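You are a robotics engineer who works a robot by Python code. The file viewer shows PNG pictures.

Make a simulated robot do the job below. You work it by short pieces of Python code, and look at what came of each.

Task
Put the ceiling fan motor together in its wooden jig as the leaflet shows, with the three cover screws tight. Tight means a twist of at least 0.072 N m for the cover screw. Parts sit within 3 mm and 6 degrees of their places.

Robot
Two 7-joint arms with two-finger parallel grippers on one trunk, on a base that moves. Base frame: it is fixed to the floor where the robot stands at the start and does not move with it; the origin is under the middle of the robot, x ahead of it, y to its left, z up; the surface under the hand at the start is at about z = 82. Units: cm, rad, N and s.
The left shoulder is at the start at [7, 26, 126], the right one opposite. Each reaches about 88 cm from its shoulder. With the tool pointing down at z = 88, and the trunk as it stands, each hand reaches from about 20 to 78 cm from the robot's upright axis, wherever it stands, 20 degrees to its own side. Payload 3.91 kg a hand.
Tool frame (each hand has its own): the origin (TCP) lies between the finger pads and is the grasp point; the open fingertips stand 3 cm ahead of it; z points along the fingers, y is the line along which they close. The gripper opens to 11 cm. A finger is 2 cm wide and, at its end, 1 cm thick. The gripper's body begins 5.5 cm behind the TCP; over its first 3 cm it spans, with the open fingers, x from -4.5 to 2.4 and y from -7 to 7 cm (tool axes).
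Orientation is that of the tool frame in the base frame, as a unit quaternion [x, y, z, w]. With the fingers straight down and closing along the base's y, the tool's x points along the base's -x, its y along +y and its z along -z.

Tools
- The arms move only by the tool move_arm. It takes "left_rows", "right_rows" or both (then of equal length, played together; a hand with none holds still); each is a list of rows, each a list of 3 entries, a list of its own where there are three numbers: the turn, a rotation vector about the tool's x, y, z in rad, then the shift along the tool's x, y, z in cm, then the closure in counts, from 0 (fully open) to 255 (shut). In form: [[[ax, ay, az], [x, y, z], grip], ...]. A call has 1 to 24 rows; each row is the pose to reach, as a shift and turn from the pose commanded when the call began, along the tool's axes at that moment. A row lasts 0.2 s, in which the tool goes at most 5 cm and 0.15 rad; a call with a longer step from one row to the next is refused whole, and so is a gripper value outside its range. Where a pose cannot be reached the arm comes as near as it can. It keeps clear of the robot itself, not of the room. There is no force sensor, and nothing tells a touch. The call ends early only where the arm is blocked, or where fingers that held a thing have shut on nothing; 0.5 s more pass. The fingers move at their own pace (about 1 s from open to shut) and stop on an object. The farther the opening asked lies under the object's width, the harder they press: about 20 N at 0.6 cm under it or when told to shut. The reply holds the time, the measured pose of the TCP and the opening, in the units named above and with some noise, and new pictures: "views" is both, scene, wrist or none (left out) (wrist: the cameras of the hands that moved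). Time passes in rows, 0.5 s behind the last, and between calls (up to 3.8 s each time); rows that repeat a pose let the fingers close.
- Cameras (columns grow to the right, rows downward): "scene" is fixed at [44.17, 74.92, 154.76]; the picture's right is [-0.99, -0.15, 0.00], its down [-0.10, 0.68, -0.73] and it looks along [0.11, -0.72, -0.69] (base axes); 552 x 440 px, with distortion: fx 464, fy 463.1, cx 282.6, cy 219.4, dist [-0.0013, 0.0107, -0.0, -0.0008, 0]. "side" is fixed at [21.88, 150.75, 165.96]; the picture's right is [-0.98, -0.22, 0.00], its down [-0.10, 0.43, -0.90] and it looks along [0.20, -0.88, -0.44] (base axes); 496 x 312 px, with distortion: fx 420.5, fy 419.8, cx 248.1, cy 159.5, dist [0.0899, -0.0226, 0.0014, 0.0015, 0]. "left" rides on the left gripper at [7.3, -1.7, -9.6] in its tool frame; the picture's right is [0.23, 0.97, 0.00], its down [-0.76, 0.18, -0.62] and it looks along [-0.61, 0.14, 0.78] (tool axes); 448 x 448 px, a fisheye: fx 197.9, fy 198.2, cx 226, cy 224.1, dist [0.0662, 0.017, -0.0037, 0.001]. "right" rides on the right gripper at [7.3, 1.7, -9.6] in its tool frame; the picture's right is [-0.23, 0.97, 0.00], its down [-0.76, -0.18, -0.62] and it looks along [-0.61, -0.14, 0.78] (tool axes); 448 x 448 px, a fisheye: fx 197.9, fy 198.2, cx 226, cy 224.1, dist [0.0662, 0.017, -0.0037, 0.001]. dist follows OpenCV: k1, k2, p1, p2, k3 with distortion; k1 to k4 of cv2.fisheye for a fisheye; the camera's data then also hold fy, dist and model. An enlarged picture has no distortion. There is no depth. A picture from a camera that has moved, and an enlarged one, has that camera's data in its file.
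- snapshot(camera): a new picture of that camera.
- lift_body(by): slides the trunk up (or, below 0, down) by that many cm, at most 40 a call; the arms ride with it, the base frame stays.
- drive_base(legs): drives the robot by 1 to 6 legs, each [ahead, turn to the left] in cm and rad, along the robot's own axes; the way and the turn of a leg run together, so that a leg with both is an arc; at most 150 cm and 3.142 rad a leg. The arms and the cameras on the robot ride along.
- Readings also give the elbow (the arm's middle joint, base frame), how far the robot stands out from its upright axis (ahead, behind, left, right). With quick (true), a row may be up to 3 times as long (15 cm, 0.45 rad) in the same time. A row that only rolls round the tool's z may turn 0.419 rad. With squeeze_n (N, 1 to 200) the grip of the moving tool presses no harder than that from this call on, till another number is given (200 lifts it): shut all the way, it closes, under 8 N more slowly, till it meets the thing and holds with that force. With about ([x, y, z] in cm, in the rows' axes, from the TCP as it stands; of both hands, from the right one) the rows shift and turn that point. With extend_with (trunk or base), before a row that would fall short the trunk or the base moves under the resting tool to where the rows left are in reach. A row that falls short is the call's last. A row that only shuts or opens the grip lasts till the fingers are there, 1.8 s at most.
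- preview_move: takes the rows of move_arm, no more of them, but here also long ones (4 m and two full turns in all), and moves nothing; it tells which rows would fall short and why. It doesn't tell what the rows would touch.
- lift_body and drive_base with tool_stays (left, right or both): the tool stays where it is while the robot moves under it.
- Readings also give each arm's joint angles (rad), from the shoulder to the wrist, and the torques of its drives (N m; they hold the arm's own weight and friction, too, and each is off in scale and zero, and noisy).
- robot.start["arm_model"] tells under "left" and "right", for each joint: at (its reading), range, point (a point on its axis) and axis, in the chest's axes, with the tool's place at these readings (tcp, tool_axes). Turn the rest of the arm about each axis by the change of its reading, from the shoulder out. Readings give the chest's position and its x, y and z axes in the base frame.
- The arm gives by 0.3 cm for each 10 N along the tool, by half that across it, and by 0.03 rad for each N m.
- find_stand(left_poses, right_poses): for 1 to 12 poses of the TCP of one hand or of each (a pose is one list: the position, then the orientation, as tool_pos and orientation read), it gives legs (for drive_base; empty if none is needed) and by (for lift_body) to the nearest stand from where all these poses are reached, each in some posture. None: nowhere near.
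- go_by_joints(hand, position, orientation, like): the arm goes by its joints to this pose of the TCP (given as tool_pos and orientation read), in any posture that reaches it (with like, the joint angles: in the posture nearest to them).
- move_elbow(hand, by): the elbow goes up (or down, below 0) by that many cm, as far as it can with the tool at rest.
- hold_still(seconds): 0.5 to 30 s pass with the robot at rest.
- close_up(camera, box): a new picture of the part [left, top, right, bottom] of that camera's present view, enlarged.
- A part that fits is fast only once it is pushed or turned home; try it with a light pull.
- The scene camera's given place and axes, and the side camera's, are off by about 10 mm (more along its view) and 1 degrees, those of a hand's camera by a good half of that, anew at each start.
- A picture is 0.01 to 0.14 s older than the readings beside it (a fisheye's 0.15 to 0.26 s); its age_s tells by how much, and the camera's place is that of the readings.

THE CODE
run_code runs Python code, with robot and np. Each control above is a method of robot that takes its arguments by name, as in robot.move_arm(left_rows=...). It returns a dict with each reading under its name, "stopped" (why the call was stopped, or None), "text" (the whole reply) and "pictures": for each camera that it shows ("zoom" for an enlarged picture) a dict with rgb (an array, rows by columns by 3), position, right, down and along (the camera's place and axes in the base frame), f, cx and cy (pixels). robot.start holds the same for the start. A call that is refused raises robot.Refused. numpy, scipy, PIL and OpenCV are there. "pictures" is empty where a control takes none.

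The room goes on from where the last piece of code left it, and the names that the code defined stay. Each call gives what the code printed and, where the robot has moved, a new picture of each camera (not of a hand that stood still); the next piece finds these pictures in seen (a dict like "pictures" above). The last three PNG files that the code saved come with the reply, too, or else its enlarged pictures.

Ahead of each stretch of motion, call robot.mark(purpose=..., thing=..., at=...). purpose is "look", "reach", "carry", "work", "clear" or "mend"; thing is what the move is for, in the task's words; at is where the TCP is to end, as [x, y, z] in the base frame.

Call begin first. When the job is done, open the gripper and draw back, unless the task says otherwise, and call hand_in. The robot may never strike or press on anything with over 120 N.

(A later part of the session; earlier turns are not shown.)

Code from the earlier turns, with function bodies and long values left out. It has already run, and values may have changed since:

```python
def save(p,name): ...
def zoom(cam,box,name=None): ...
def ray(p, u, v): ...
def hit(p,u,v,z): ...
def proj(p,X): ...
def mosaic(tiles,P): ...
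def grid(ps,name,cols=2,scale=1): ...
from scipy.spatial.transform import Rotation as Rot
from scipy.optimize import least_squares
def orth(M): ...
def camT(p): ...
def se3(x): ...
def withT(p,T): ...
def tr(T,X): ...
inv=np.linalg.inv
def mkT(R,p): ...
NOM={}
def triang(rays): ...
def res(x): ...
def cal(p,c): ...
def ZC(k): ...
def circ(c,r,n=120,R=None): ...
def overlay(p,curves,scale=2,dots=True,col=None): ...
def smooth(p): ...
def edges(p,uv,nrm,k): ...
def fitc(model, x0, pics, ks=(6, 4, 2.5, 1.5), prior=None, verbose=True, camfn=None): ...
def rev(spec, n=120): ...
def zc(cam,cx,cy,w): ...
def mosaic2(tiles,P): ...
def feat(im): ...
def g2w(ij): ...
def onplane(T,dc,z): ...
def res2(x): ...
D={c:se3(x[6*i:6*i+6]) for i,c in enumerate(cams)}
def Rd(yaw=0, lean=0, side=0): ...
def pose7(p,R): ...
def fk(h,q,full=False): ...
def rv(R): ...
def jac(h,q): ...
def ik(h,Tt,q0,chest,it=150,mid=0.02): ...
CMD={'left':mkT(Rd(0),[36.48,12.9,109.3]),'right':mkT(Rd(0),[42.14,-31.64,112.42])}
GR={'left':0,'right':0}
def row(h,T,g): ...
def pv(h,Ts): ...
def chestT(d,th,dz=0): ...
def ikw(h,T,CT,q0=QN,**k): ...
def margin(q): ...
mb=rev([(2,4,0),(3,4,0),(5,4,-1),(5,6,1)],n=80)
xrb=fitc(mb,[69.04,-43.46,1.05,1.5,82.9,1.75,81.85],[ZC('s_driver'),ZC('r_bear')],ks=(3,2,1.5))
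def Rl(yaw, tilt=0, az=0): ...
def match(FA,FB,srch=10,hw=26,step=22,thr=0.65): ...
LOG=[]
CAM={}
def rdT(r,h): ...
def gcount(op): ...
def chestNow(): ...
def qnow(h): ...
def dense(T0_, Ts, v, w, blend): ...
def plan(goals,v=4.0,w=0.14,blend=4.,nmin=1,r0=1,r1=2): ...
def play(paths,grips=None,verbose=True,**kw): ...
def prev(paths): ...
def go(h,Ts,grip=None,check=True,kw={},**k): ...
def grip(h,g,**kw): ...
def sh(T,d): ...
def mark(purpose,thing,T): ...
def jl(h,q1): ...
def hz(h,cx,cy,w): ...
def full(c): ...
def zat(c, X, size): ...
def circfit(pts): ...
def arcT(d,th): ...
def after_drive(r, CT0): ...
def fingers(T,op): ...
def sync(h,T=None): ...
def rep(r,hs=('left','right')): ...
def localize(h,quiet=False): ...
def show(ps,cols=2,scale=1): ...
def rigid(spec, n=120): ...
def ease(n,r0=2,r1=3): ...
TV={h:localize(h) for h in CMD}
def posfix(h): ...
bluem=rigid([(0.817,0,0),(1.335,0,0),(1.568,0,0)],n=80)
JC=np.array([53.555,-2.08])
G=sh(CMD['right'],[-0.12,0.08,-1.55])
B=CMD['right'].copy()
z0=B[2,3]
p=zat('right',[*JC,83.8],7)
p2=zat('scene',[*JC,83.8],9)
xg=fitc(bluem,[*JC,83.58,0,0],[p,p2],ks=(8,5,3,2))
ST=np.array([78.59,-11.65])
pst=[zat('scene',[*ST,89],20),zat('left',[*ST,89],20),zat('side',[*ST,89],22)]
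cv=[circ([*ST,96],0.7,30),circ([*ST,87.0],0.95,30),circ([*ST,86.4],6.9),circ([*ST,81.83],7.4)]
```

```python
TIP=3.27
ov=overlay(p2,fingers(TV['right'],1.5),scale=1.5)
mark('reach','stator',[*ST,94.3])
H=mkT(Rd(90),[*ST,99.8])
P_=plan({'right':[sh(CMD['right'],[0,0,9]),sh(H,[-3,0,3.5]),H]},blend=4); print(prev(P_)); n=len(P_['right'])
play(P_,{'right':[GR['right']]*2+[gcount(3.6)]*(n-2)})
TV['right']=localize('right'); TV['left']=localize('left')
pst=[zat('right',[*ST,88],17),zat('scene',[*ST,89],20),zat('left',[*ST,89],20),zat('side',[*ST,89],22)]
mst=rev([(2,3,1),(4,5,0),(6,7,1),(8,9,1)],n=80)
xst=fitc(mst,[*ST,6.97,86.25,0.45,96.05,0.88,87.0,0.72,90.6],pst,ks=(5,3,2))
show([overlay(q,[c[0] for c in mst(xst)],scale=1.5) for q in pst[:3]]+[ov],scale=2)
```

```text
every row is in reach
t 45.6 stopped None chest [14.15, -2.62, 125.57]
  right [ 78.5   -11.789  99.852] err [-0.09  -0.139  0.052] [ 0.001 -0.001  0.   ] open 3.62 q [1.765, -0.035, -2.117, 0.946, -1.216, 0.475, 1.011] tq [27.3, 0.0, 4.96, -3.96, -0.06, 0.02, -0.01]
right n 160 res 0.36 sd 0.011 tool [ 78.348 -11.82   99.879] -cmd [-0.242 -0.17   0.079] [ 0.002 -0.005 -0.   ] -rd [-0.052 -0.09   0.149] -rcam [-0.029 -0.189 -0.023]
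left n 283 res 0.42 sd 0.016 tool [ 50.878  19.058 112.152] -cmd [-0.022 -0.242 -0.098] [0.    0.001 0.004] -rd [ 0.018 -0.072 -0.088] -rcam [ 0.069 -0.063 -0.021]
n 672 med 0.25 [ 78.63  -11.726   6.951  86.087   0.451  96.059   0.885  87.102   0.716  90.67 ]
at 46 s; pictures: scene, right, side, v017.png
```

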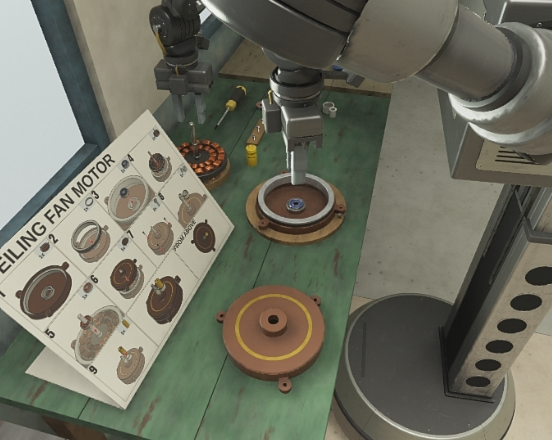

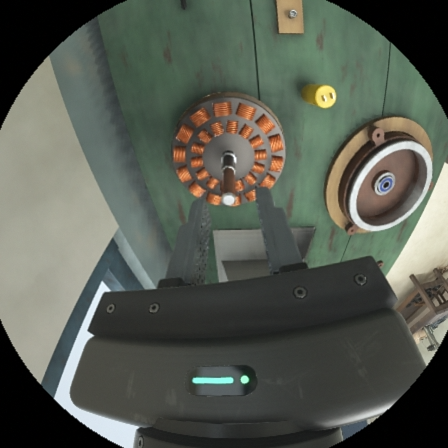

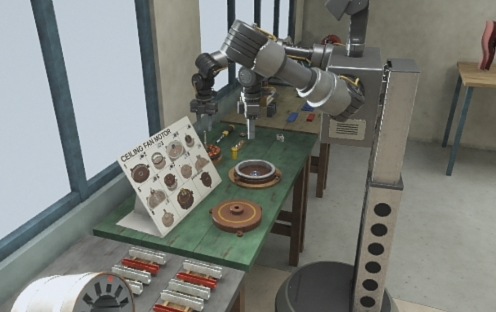

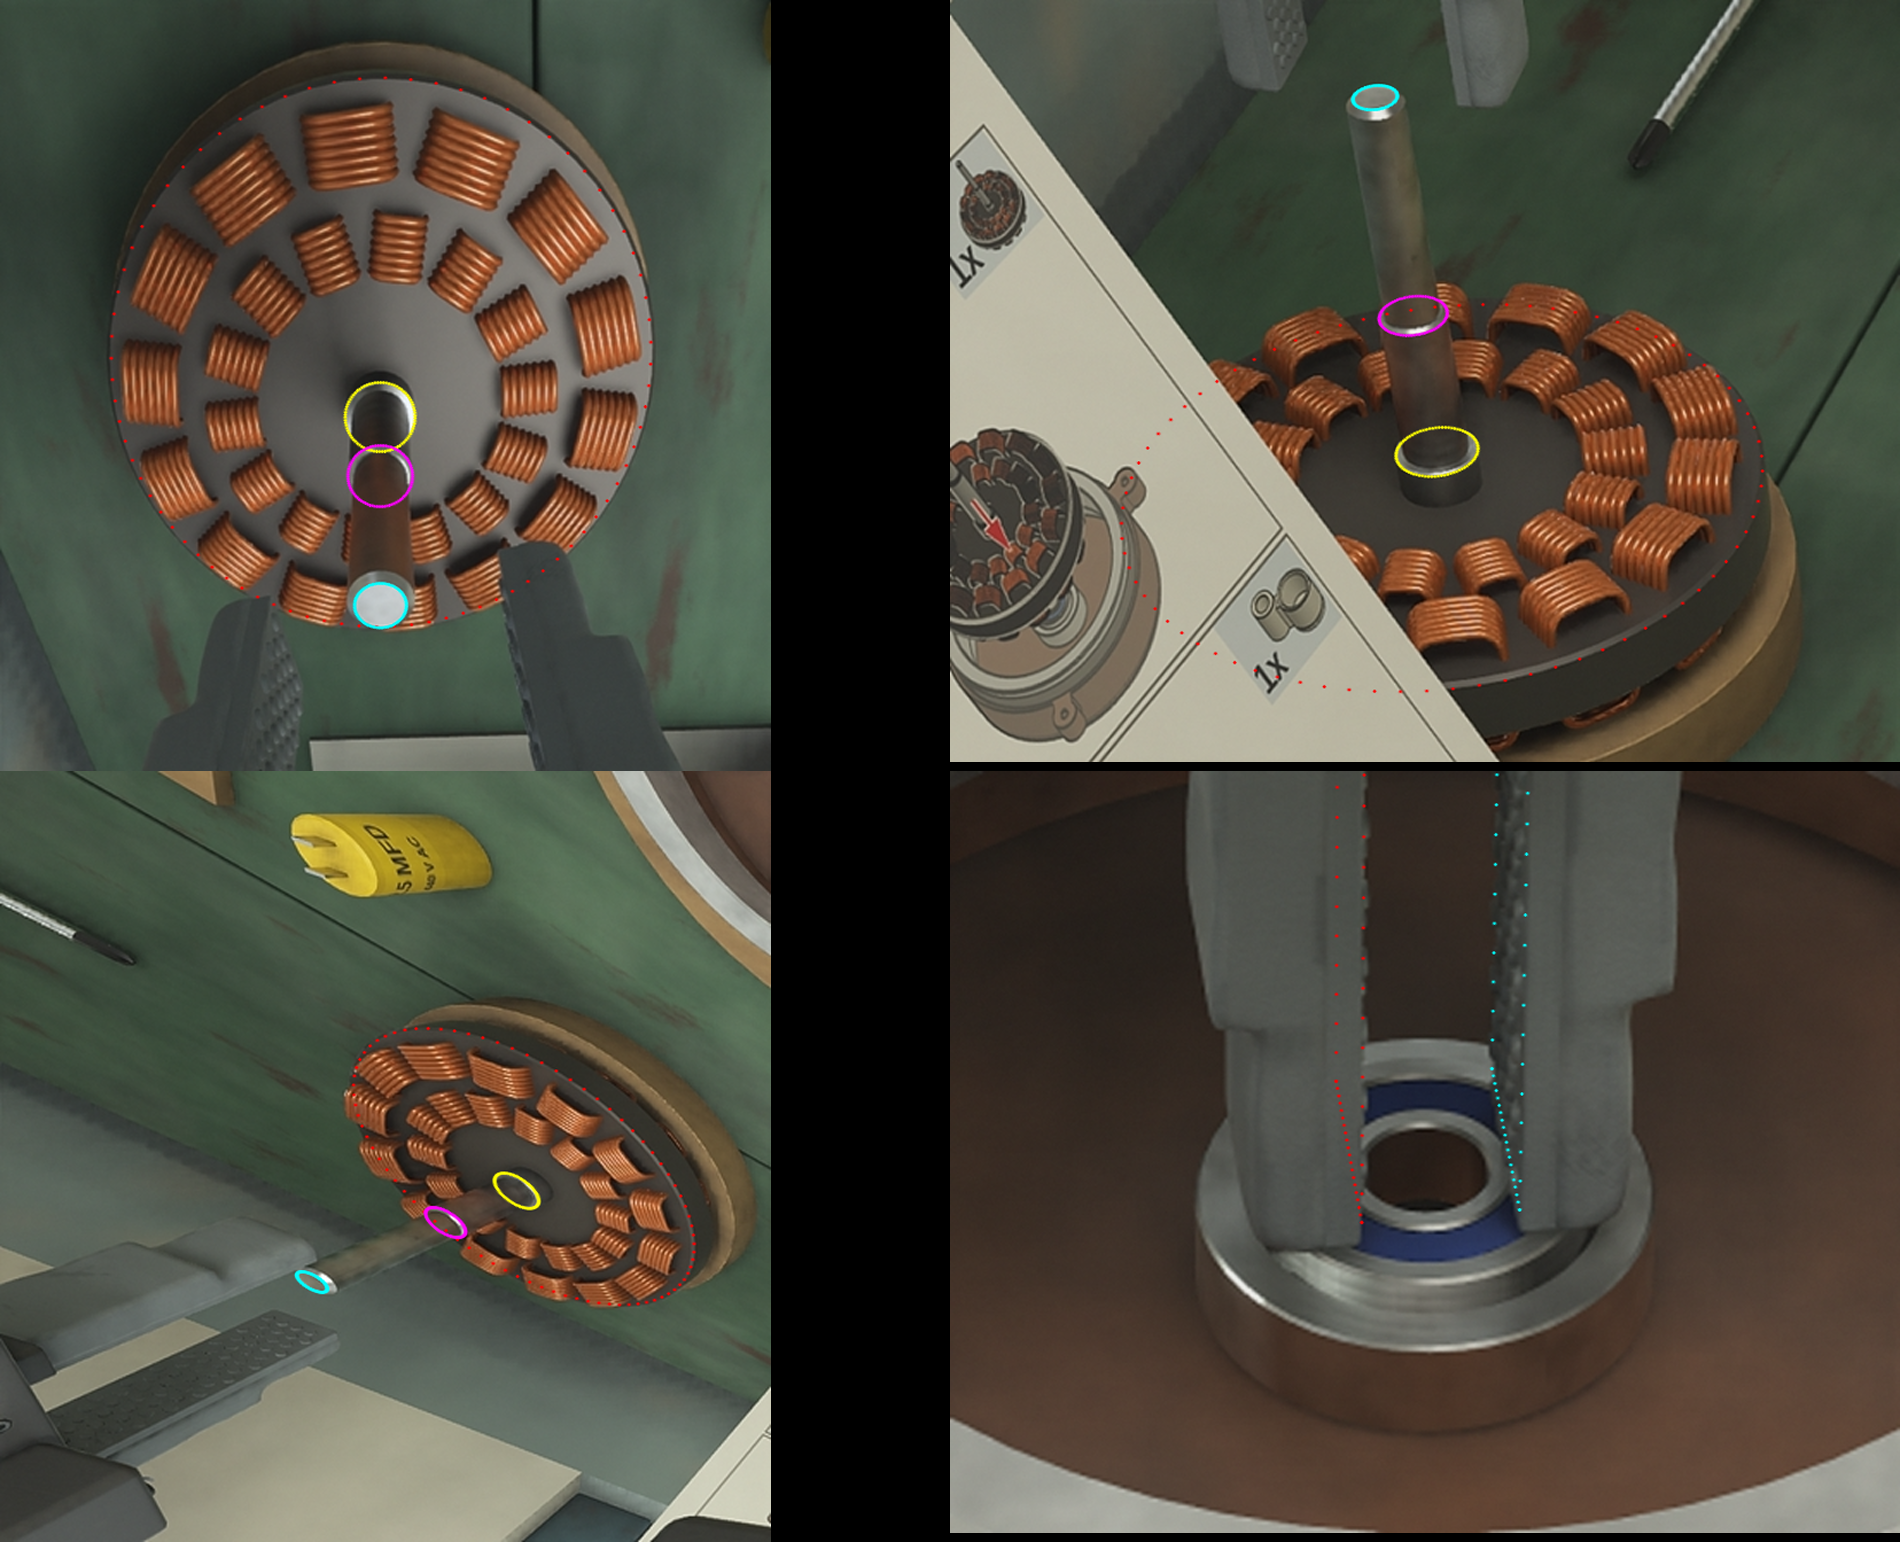

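```python
def handeye(h):
    Ls=[L for L in LOG if L['h']==h and not L.get('bad')]
    def f(x):
        r=[]
        for L in Ls:
            T=L['cam']@inv(NOM[h]@D[h])@se3(x[:6]); Rr=Rot.from_rotvec(x[9:12]).as_matrix()
            pr=Rr@(L['rd'][:3,3]-[55,-15,90])*(1+x[12])+[55,-15,90]+x[6:9]
            r+=list((T[:3,3]-pr)/0.09)+list(rv(T[:3,:3]@(Rr@L['rd'][:3,:3]).T)/0.001)
        return np.r_[r,x[:3]/0.01,x[3:6]/0.3,x[6:9]/0.2,x[9:12]/0.003,x[12]/0.004]
    so=least_squares(f,np.zeros(13),loss='soft_l1'); sd=np.sqrt(np.diag(inv(so.jac.T@so.jac)))
    print(h,len(Ls),np.round(so.x,4),'\n sd',np.round(sd,4)); return so.x
xe=handeye('right')
def shiftHE(h,x):
    D[h]=inv(NOM[h])@inv(se3(x))@NOM[h]@D[h]; TV[h]=CAM[h]@inv(NOM[h]@D[h])
shiftHE('right',np.r_[xe[:3],-0.11,-0.027,0]); shiftHE('left',np.r_[0,0,0,-0.11,0,0])
ST=xst[:2].copy(); posfix('right')
G=mkT(Rd(90),[*ST,94.3])
P_=plan({'right':[sh(G,[0,0,3.5]),G]},v=2,r1=1,blend=1)['right']
play({'right':P_+[G]},{'right':[GR['right']]*len(P_)+[255]})
mark('carry','stator',[*JC,93.6])
go('right',[sh(G,[0,0,3.5])],v=1.0,r0=2,r1=1)
TV['right']=localize('right')
statm=rigid([(6.951,86.087-96.059,1),(0.451,0,0),(0.885,87.102-96.059,1),(0.716,90.67-96.059,1)],n=80)
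pst=[zat('right',[*ST,91],15),zat('scene',[*ST,91],20),zat('left',[*ST,91],20),zat('side',[*ST,91],22)]
xg=fitc(statm,[*tr(TV['right'],[0,0,-1.76]),0,0],pst,ks=(8,5,3,2)); print(tr(inv(TV['right']),xg[:3]))
show([overlay(q,[c[0] for c in statm(xg)],scale=1.5) for q in pst],scale=2)
```

```text
right 12 [-0.002  0.001  0.002 -0.116 -0.027  0.072 -0.03  -0.004  0.031 -0.     0.001 -0.001 -0.002] 
 sd [0.001 0.001 0.002 0.042 0.042 0.172 0.045 0.045 0.171 0.001 0.001 0.001 0.001]
t 47.7 stopped None chest [14.18, -2.62, 125.57]
  right [ 78.594 -11.69   94.171] err [-0.036  0.037 -0.129] [-0.001  0.001  0.   ] open 1.18 q [1.66, -0.061, -2.15, 0.866, -1.161, 0.438, 0.99] tq [27.45, 0.76, 5.05, -3.28, 0.34, -0.38, 0.24]
t 49.8 stopped None chest [14.29, -2.61, 125.68]
  right [ 78.734 -11.67   97.911] err [0.104 0.057 0.111] [0.001 0.001 0.   ] open 1.16 q [1.723, -0.049, -2.119, 0.902, -1.21, 0.457, 0.99] tq [36.64, 0.31, 6.99, -6.04, -0.06, -0.05, -0.01]
right n 131 res 0.48 sd 0.011 tool [ 78.751 -11.643  97.68 ] -cmd [ 0.121  0.083 -0.12 ] [ 0.001  0.002 -0.001] -rd [-0.099 -0.093 -0.03 ] -rcam [-0.031 -0.098 -0.152]
n 506 med 0.46 [ 78.746 -11.765  99.433   0.005  -0.001]
[ 0.121  0.009 -1.753]
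at 50 s; pictures: scene, right, side, v018.png
```

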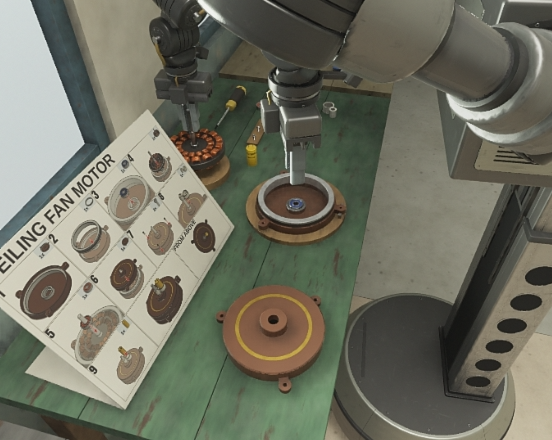

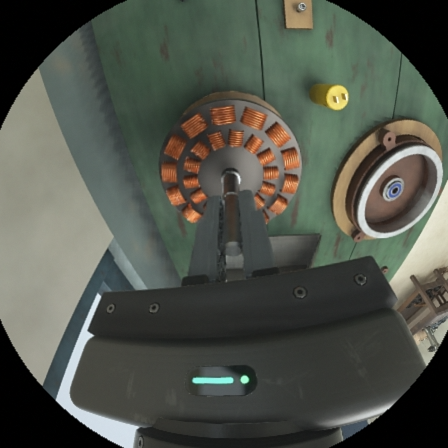

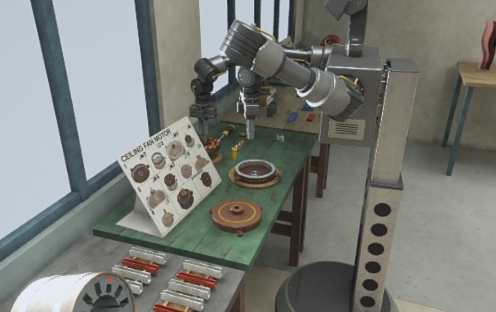

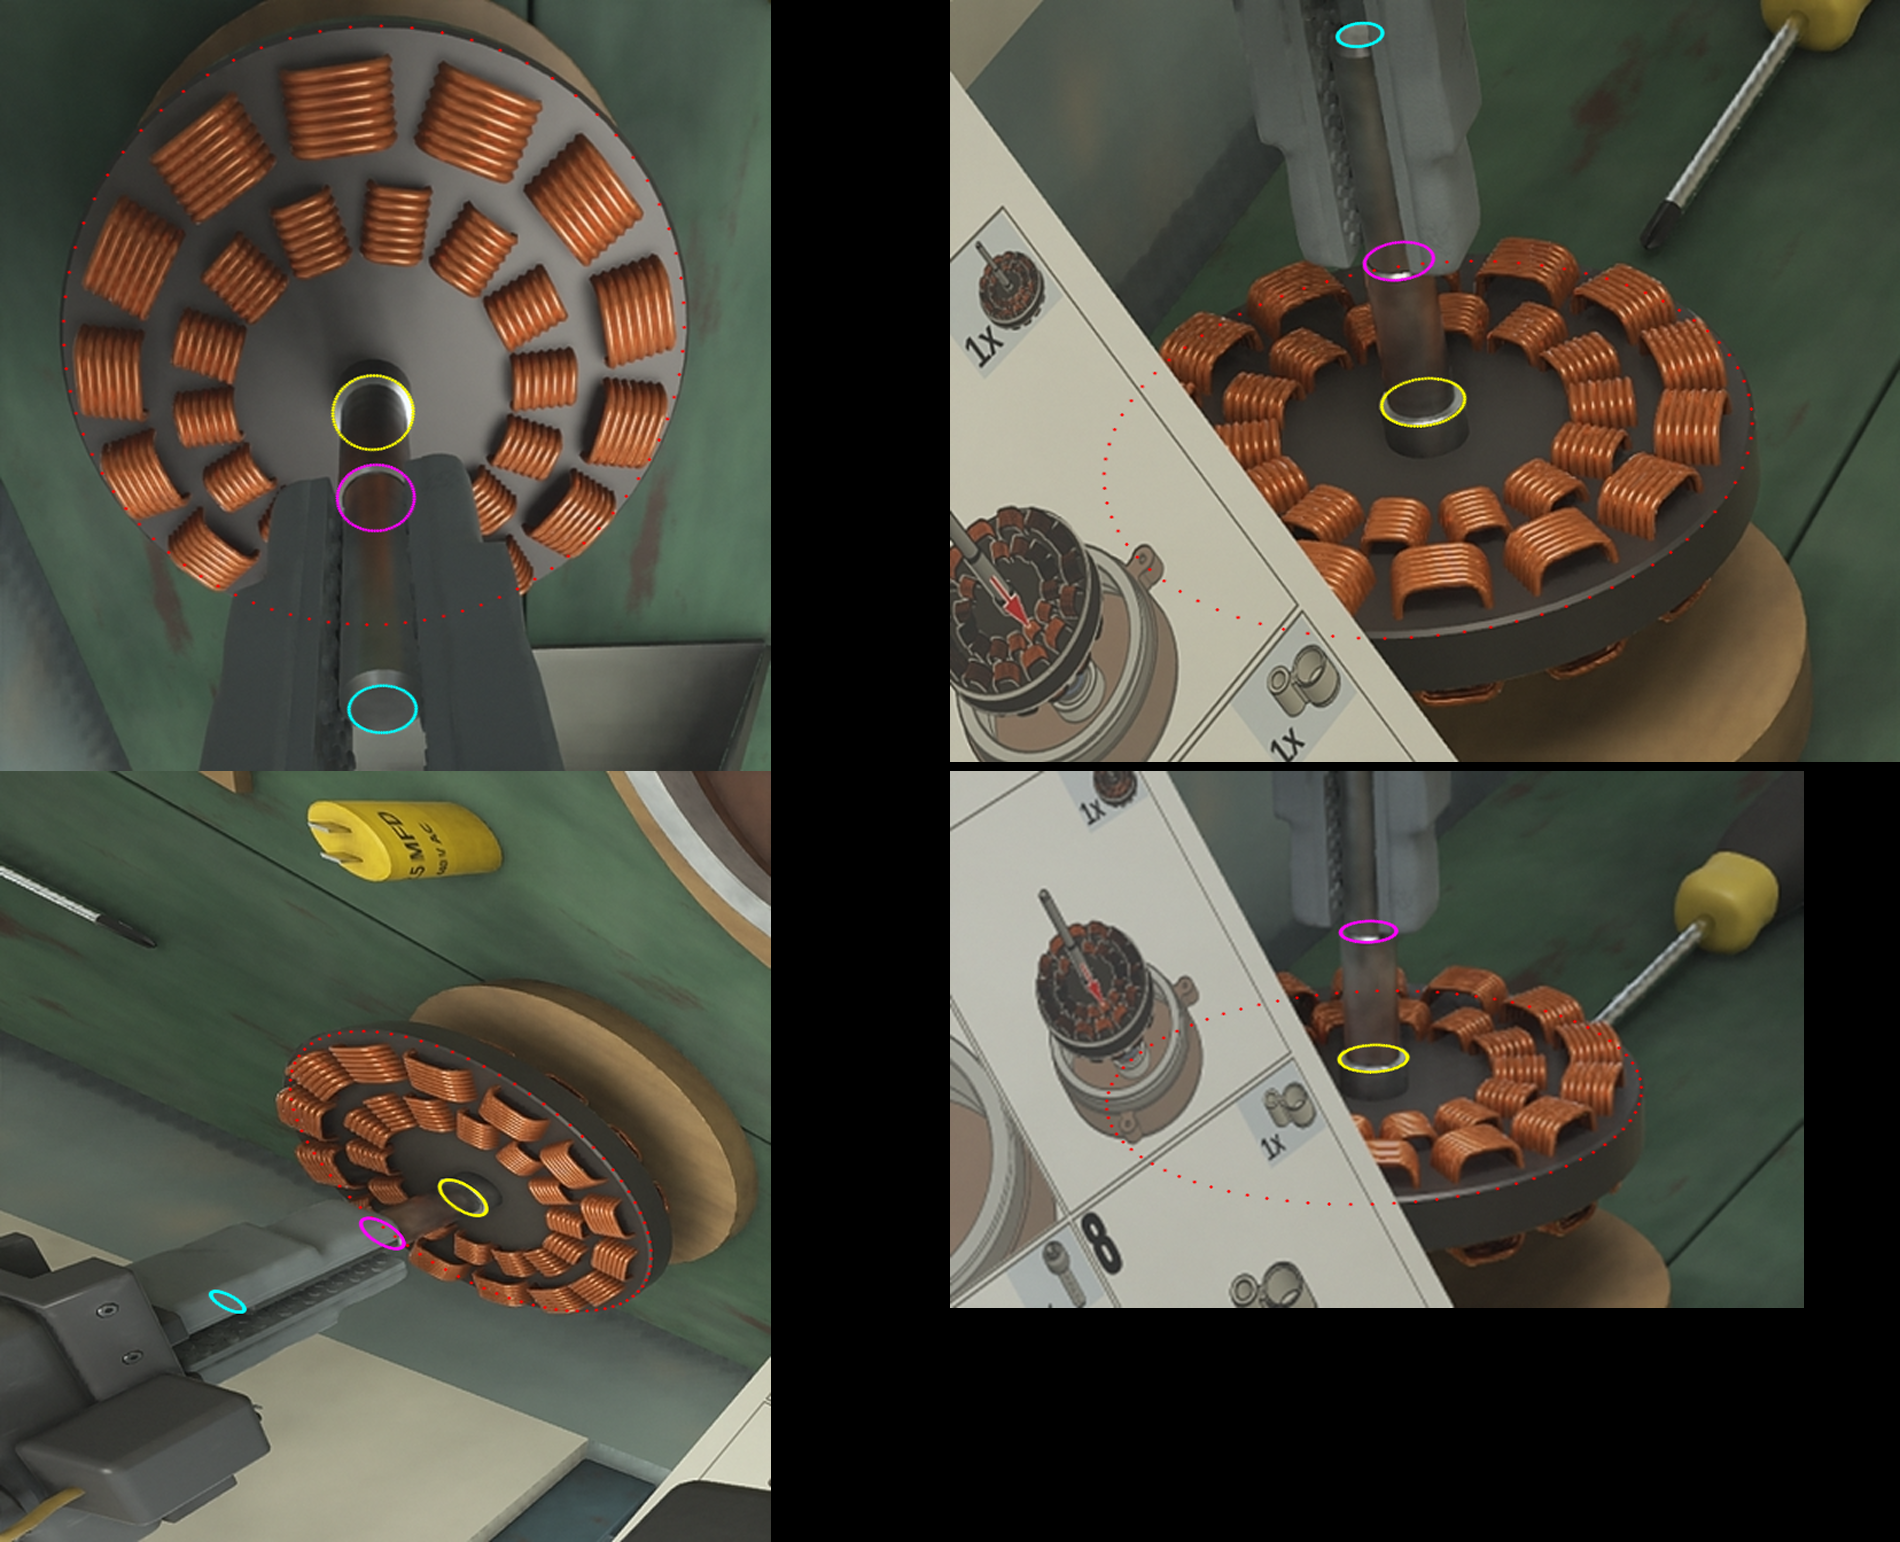

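```python
H=mkT(Rd(100),[*(JC+[0,0.05]),96.2])
go('right',[sh(CMD['right'],[-1,0.3,2.2]),sh(H,[0,0,3.5]),H],v=2.5,blend=2.5,r0=3,r1=4)
TV['right']=localize('right')
pst=[zat('right',[*JC,88.5],19),zat('scene',[*JC,89],24),zat('left',[*JC,88],22),zat('side',[*JC,89],26)]
xg=fitc(statm,[*tr(TV['right'],[0.1,0,-1.75]),0,0],pst,ks=(8,5,3,2)); print(tr(inv(TV['right']),xg[:3]))
xg1=fitc(statm,xg,pst[:1],ks=(3,2)); xg2=fitc(statm,xg,pst[1:],ks=(3,2))
def along(x,dz): return x[:3]+Rot.from_rotvec([x[3],x[4],0]).as_matrix()[:,2]*dz
print([along(x,-12.5) for x in (xg,xg1,xg2)])
xh=fitc(rigid([(8.338,-0.1,1)]),[*JC,85.8,0,0],pst,ks=(4,2))
show([overlay(q,[c[0] for c in statm(xg)]+[circ([*JC,85.71],8.338)],scale=1.5) for q in pst],scale=2)
```

```text
t 53.8 stopped None chest [14.19, -2.59, 125.65]
  right [53.534 -1.93  96.321] err [-0.021  0.1    0.121] [ 0.002 -0.001 -0.   ] open 1.16 q [1.751, -0.072, -1.901, 1.922, -1.189, 0.054, 1.794] tq [25.67, 1.39, 11.19, -1.6, -0.01, 0.01, 0.03]
right n 202 res 0.52 sd 0.007 tool [53.617 -1.857 96.263] -cmd [0.062 0.173 0.063] [ 0.     0.001 -0.001] -rd [-0.033 -0.047  0.143] -rcam [0.141 0.009 0.073]
n 452 med 0.44 [53.626 -1.888 97.909 -0.004 -0.   ]
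[ 0.032 -0.002 -1.645]
n 151 med 0.25 [53.631 -1.901 97.924 -0.002 -0.001]
n 317 med 0.31 [53.643 -2.026 97.825 -0.001  0.002]
[array([53.628, -1.938, 85.409]), array([53.647, -1.925, 85.424]), array([53.616, -2.033, 85.325])]
n 207 med 0.42 [53.541 -2.102 85.709  0.01  -0.002]
at 54 s; pictures: scene, right, side, v019.png
```

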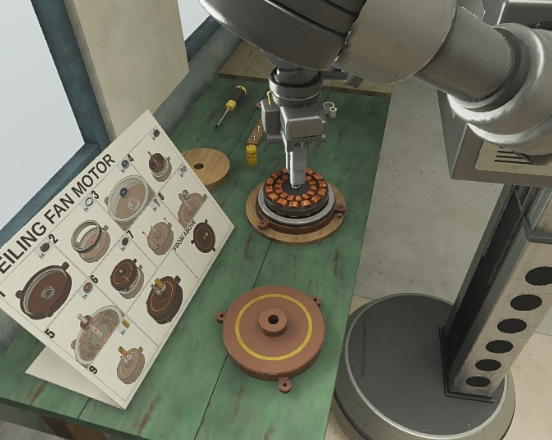

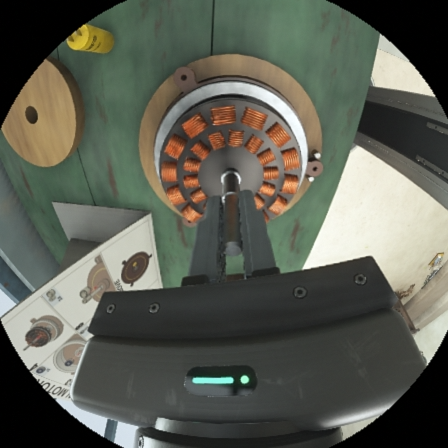

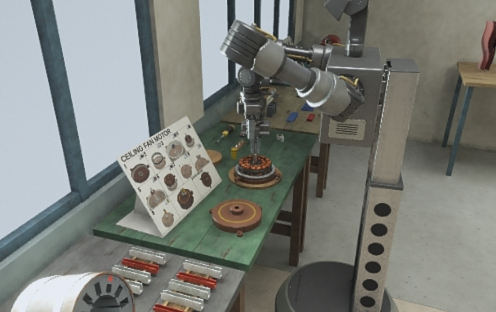

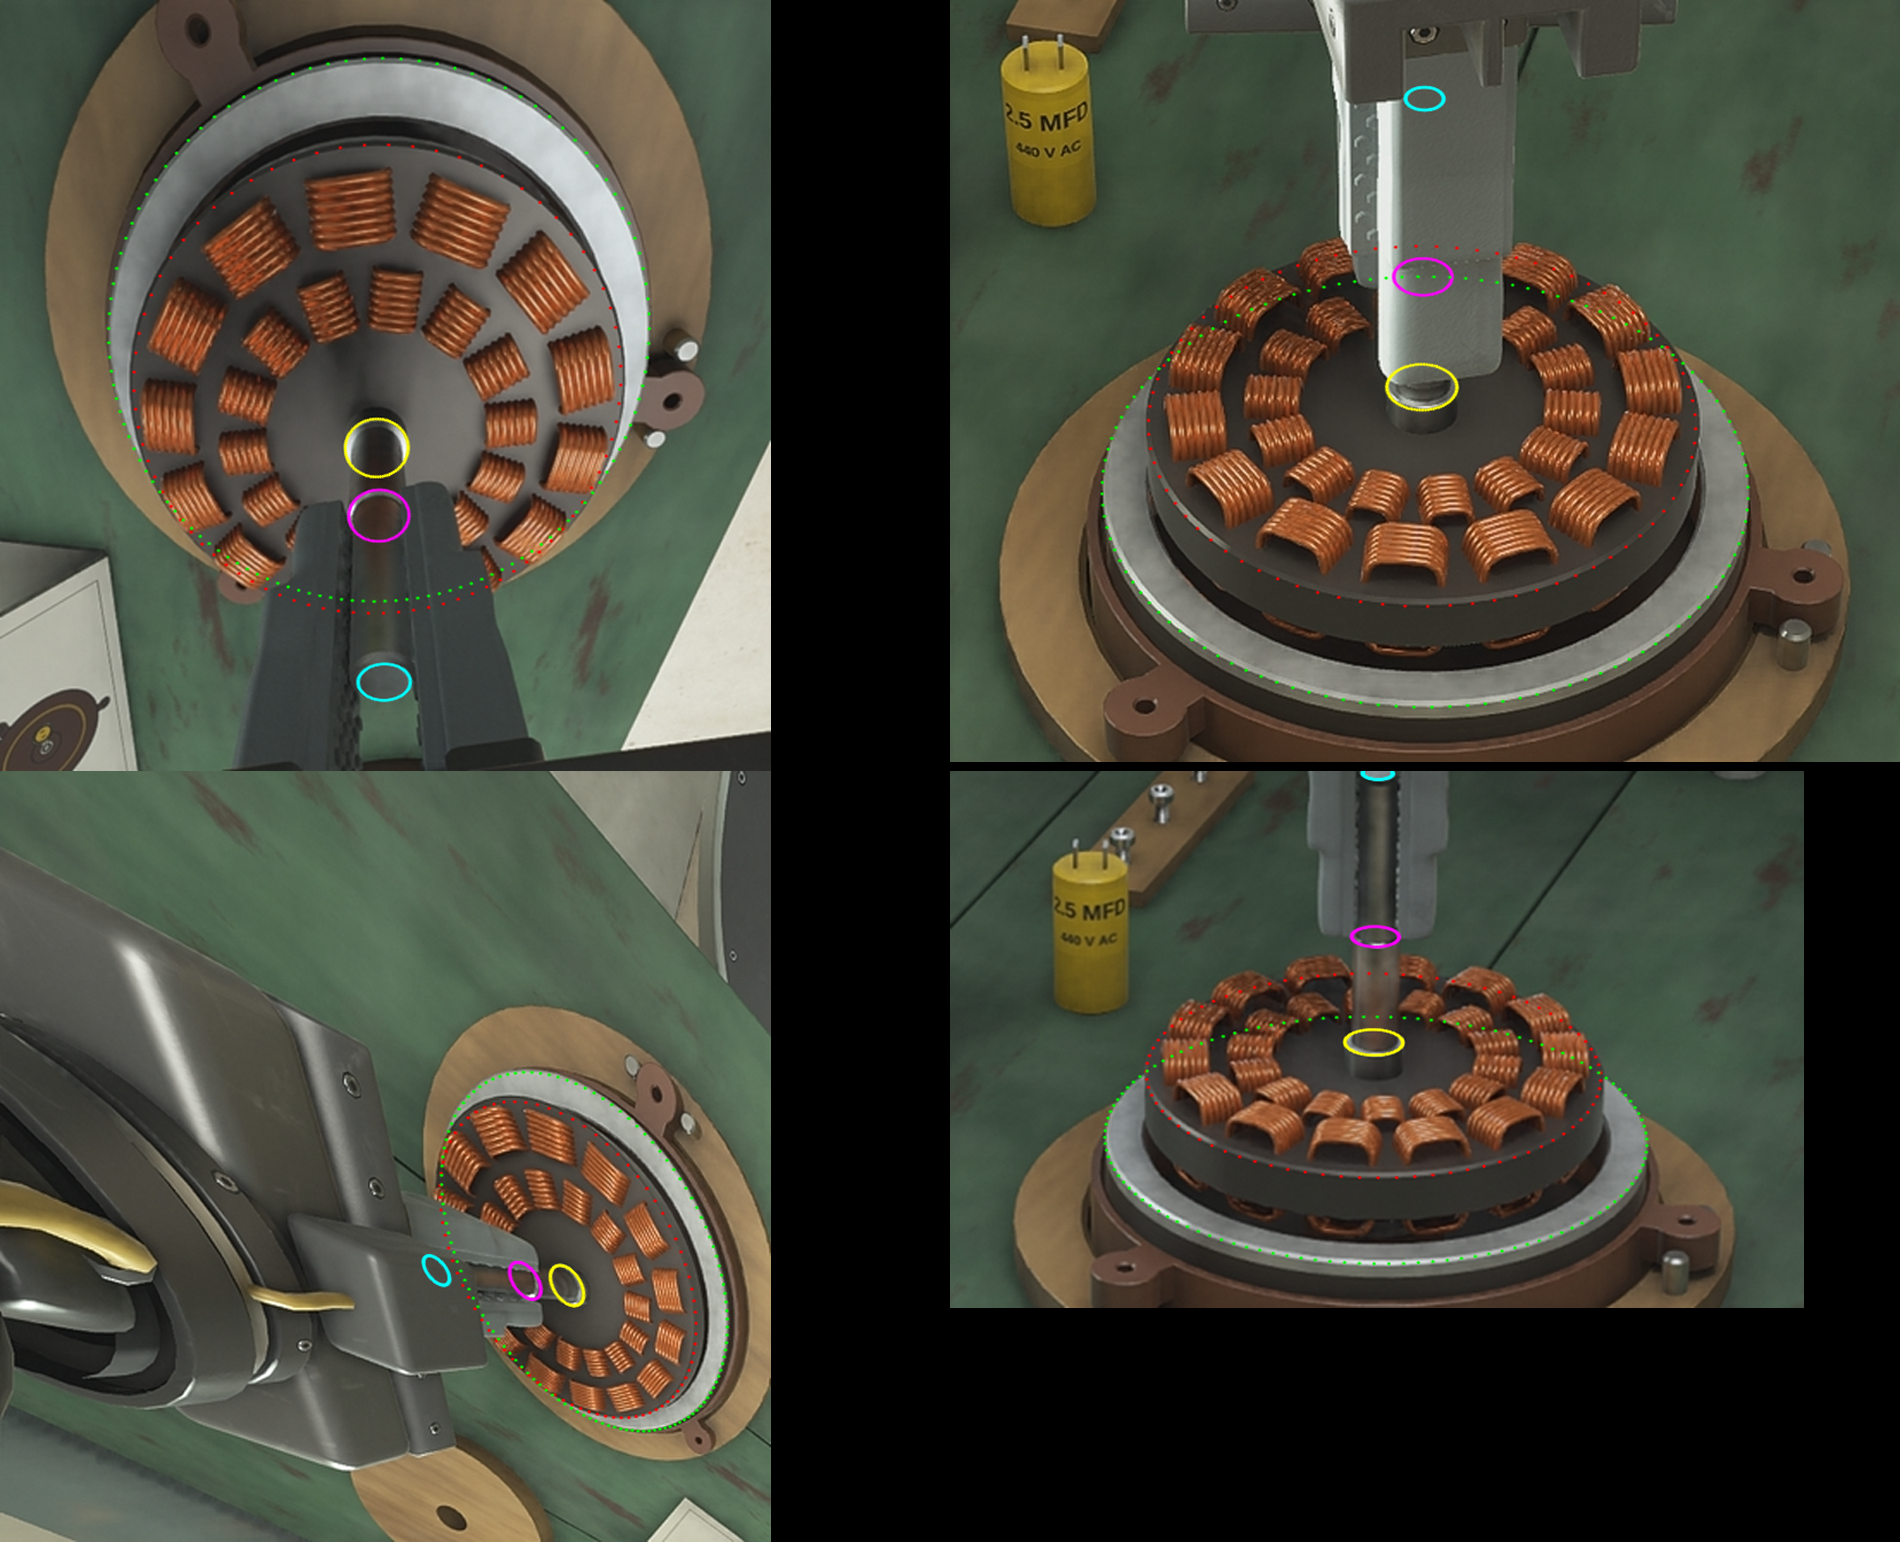

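```python
posfix('right'); B=sh(CMD['right'],[-0.07,-0.12,0])
go('right',[sh(B,[0,0,-0.4]),sh(B,[0,0,-2.9])],v=0.5,blend=.2,r1=1)
TV['right']=localize('right')
pst=[zat('right',[*JC,86.5],19),zat('scene',[*JC,87],24),zat('left',[*JC,86],22),zat('side',[*JC,87],26)]
xg=fitc(statm,[*tr(TV['right'],[0.03,0,-1.64]),0,0],pst,ks=(8,5,3,2)); print(tr(inv(TV['right']),xg[:3]),along(xg,-9.97))
show([overlay(q,[c[0] for c in statm(xg)],scale=1.5) for q in pst],scale=2)
```

```text
t 55.5 stopped None chest [14.17, -2.67, 126.0]
  right [53.506 -1.976 93.734] err [-0.041  0.     0.371] [ 0.    -0.003 -0.   ] open 1.16 q [1.7, -0.082, -1.953, 1.892, -1.159, 0.0, 1.772] tq [23.27, 0.25, 9.12, -0.45, 0.25, 0.11, 0.07]
right n 188 res 0.47 sd 0.007 tool [53.547 -1.993 93.585] -cmd [ 0.    -0.016  0.221] [ 0.001  0.001 -0.002] -rd [-0.013  0.037  0.115] -rcam [ 0.106 -0.172  0.021]
n 480 med 0.31 [53.551 -2.035 95.243 -0.003 -0.001]
[ 0.041  0.004 -1.658] [53.566 -2.062 85.273]
at 56 s; pictures: scene, right, side, v020.png
```

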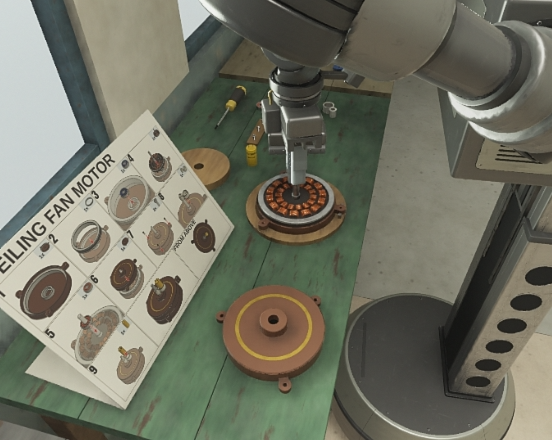

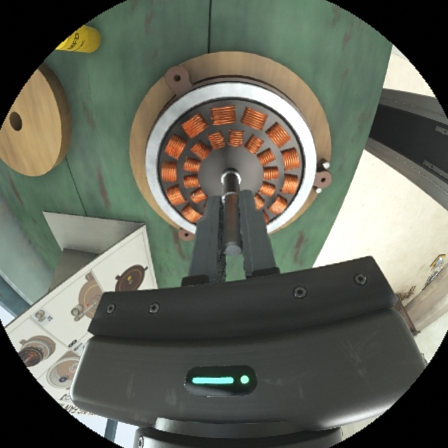

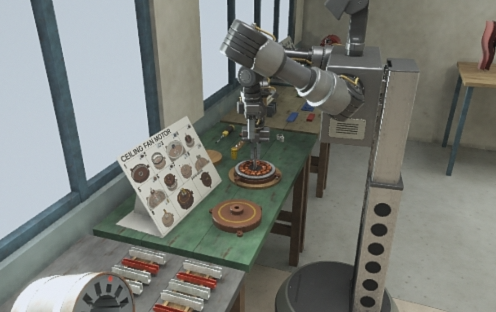

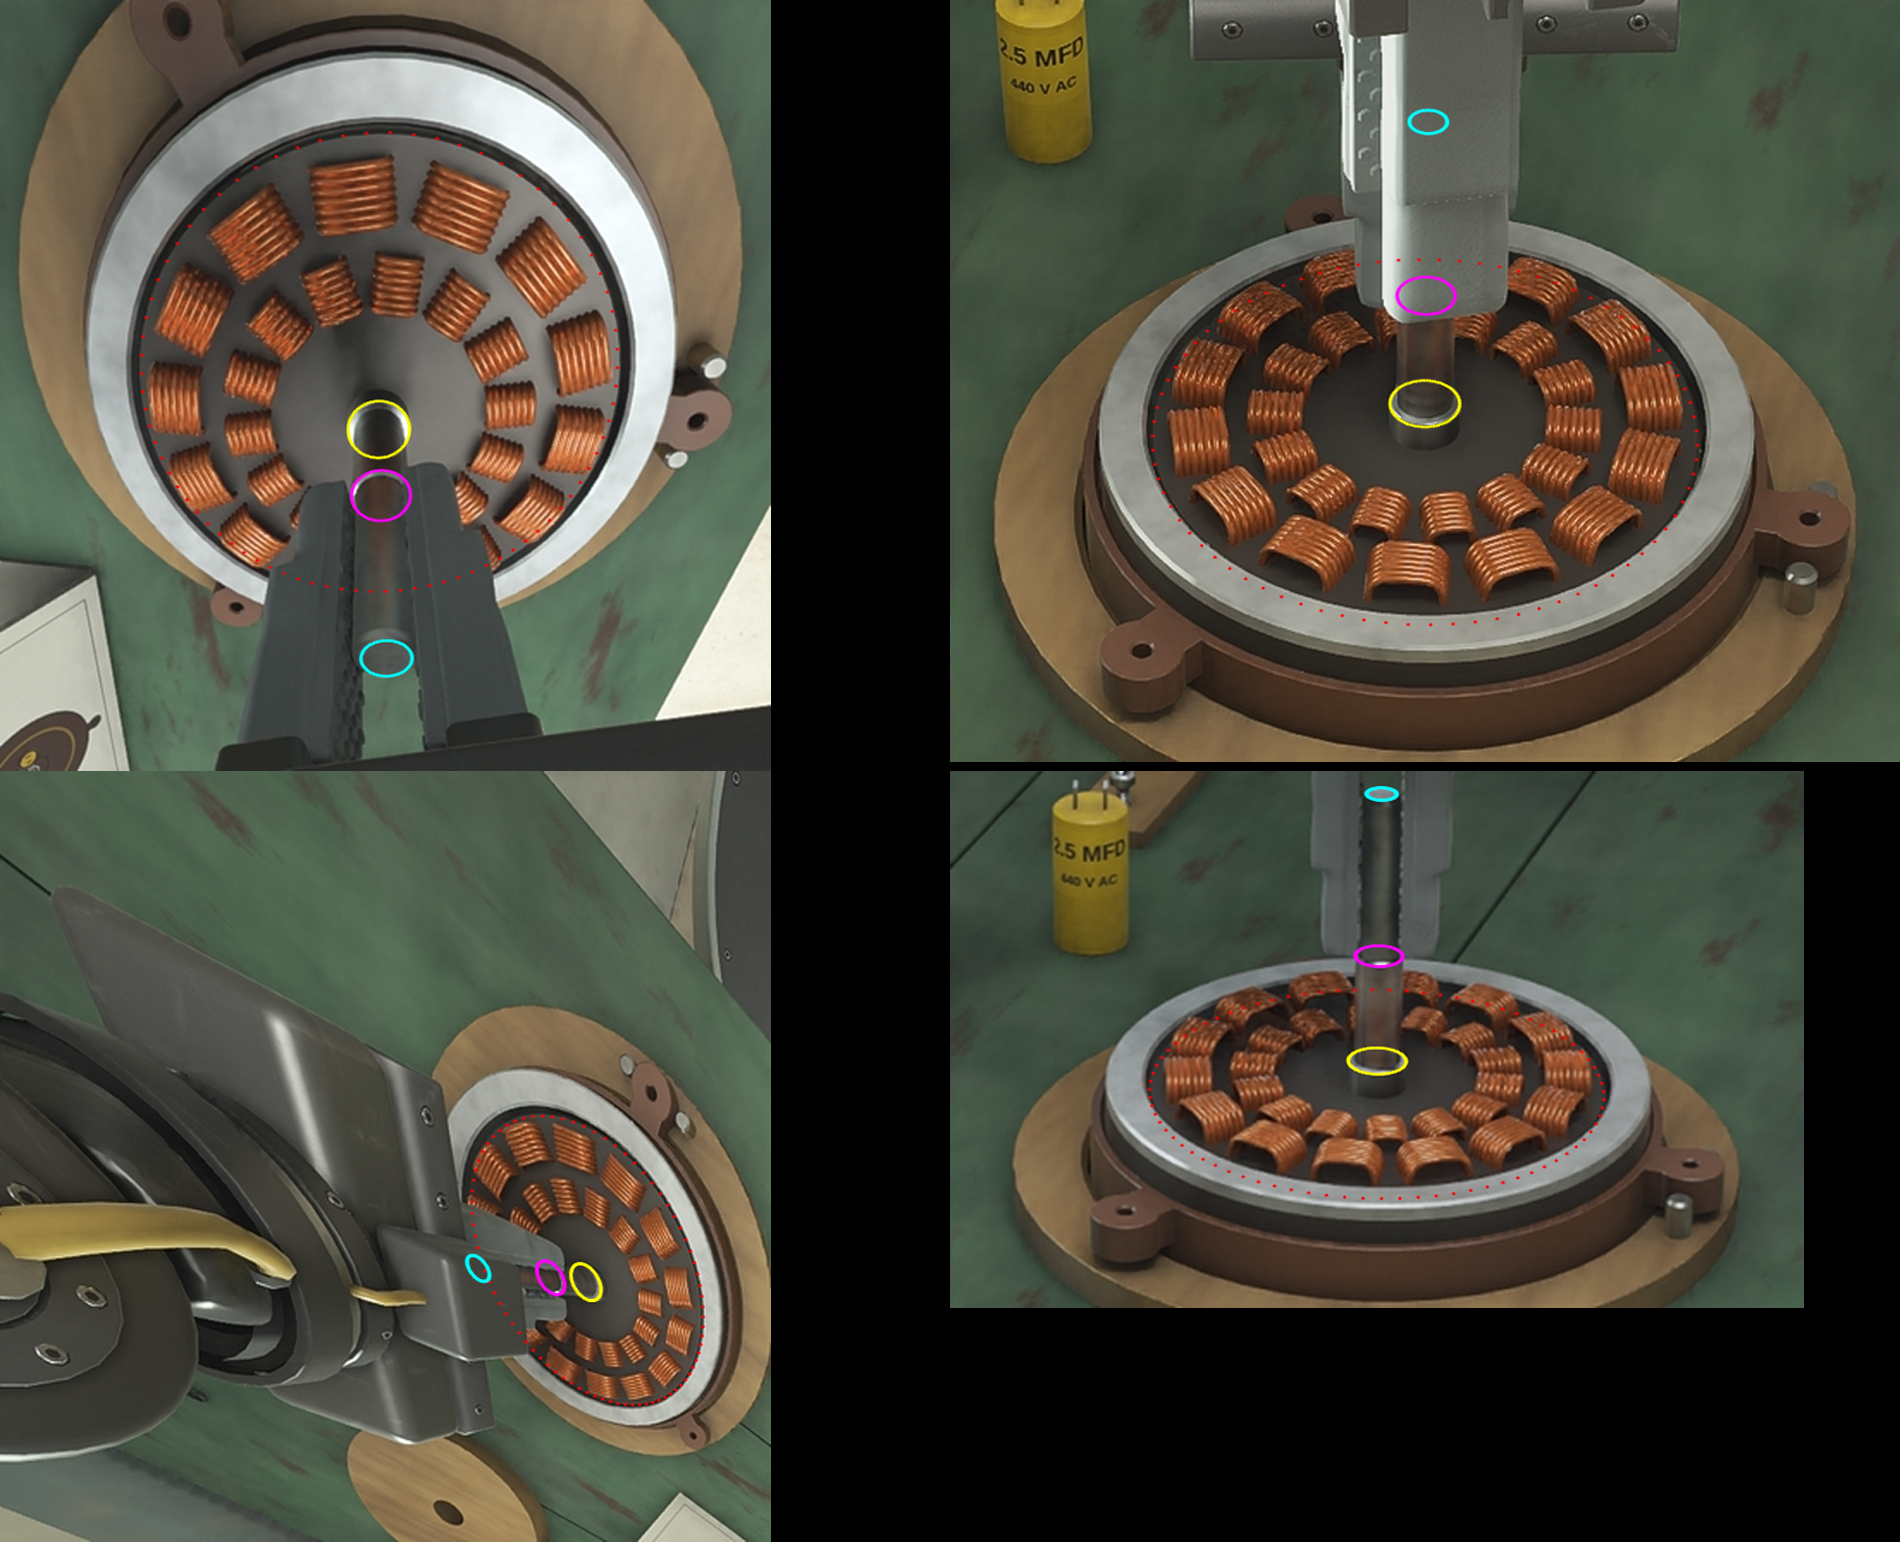

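```python
mark('work','stator',sh(CMD['right'],[0,0,-.4]))
B=CMD['right'].copy()
play({'right':[sh(B,[0,0,z]) for z in (-.25,-.45,-.45,-.1,-.1)]},{'right':[255]*4+[gcount(3.2)]})
RB=xrb[:2].copy(); HB=mkT(Rd(95),[*RB,88])
P_=plan({'right':[sh(CMD['right'],[0,-7,4]),sh(HB,[0,0,7]),HB]},v=4.5,blend=3); n=len(P_['right']); print(prev(P_))
mark('reach','red bearing',[*RB,85.7])
play(P_,{'right':[GR['right']]*3+[gcount(5.2)]*(n-3)})
TV['right']=localize('right')
p=zat('right',[*RB,82.6],5.5)
xrb=fitc(mb,[*RB,0.97,1.49,82.9,1.72,81.85],[p],ks=(8,5,3,2),prior=lambda x:[(x[4]-82.9)*1000])
pst=[zat('scene',[*JC,88],24),zat('left',[*JC,88],22),zat('side',[*JC,89],26)]
xg=fitc(statm,xg,pst,ks=(5,3,2))
show([overlay(p,[q[0] for q in mb(xrb)],scale=1.5)]+[overlay(q,[c[0] for c in statm(xg)],scale=1.5) for q in pst])
```

```text
t 57.8 stopped None chest [14.13, -2.67, 125.95]
  right [53.586 -1.906 93.184] err [ 0.039  0.07  -0.079] [-0.001 -0.004 -0.   ] open 3.19 q [1.691, -0.082, -1.96, 1.887, -1.157, -0.009, 1.766] tq [20.99, 0.65, 7.4, -1.19, 0.06, -0.05, 0.0]
every row is in reach
t 61.2 stopped None chest [14.23, -2.68, 125.8]
  right [ 68.966 -43.536  87.894] err [-0.094 -0.053 -0.106] [ 0.003 -0.003  0.002] open 5.19 q [1.634, 0.744, -2.164, 1.443, -1.026, 0.115, 0.621] tq [23.32, -0.57, 6.86, -1.41, 0.1, -0.13, 0.08]
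right n 266 res 0.53 sd 0.004 tool [ 69.145 -43.508  87.87 ] -cmd [ 0.084 -0.025 -0.13 ] [0.002 0.001 0.002] -rd [0.125 0.082 0.24 ] -rcam [-0.001 -0.004  0.102]
n 224 med 0.15 [ 69.053 -43.476   0.966   1.485  82.9     1.717  81.724]
n 383 med 0.34 [53.624 -2.17  95.182  0.006  0.004]
at 61 s; pictures: scene, right, side, v021.png
```

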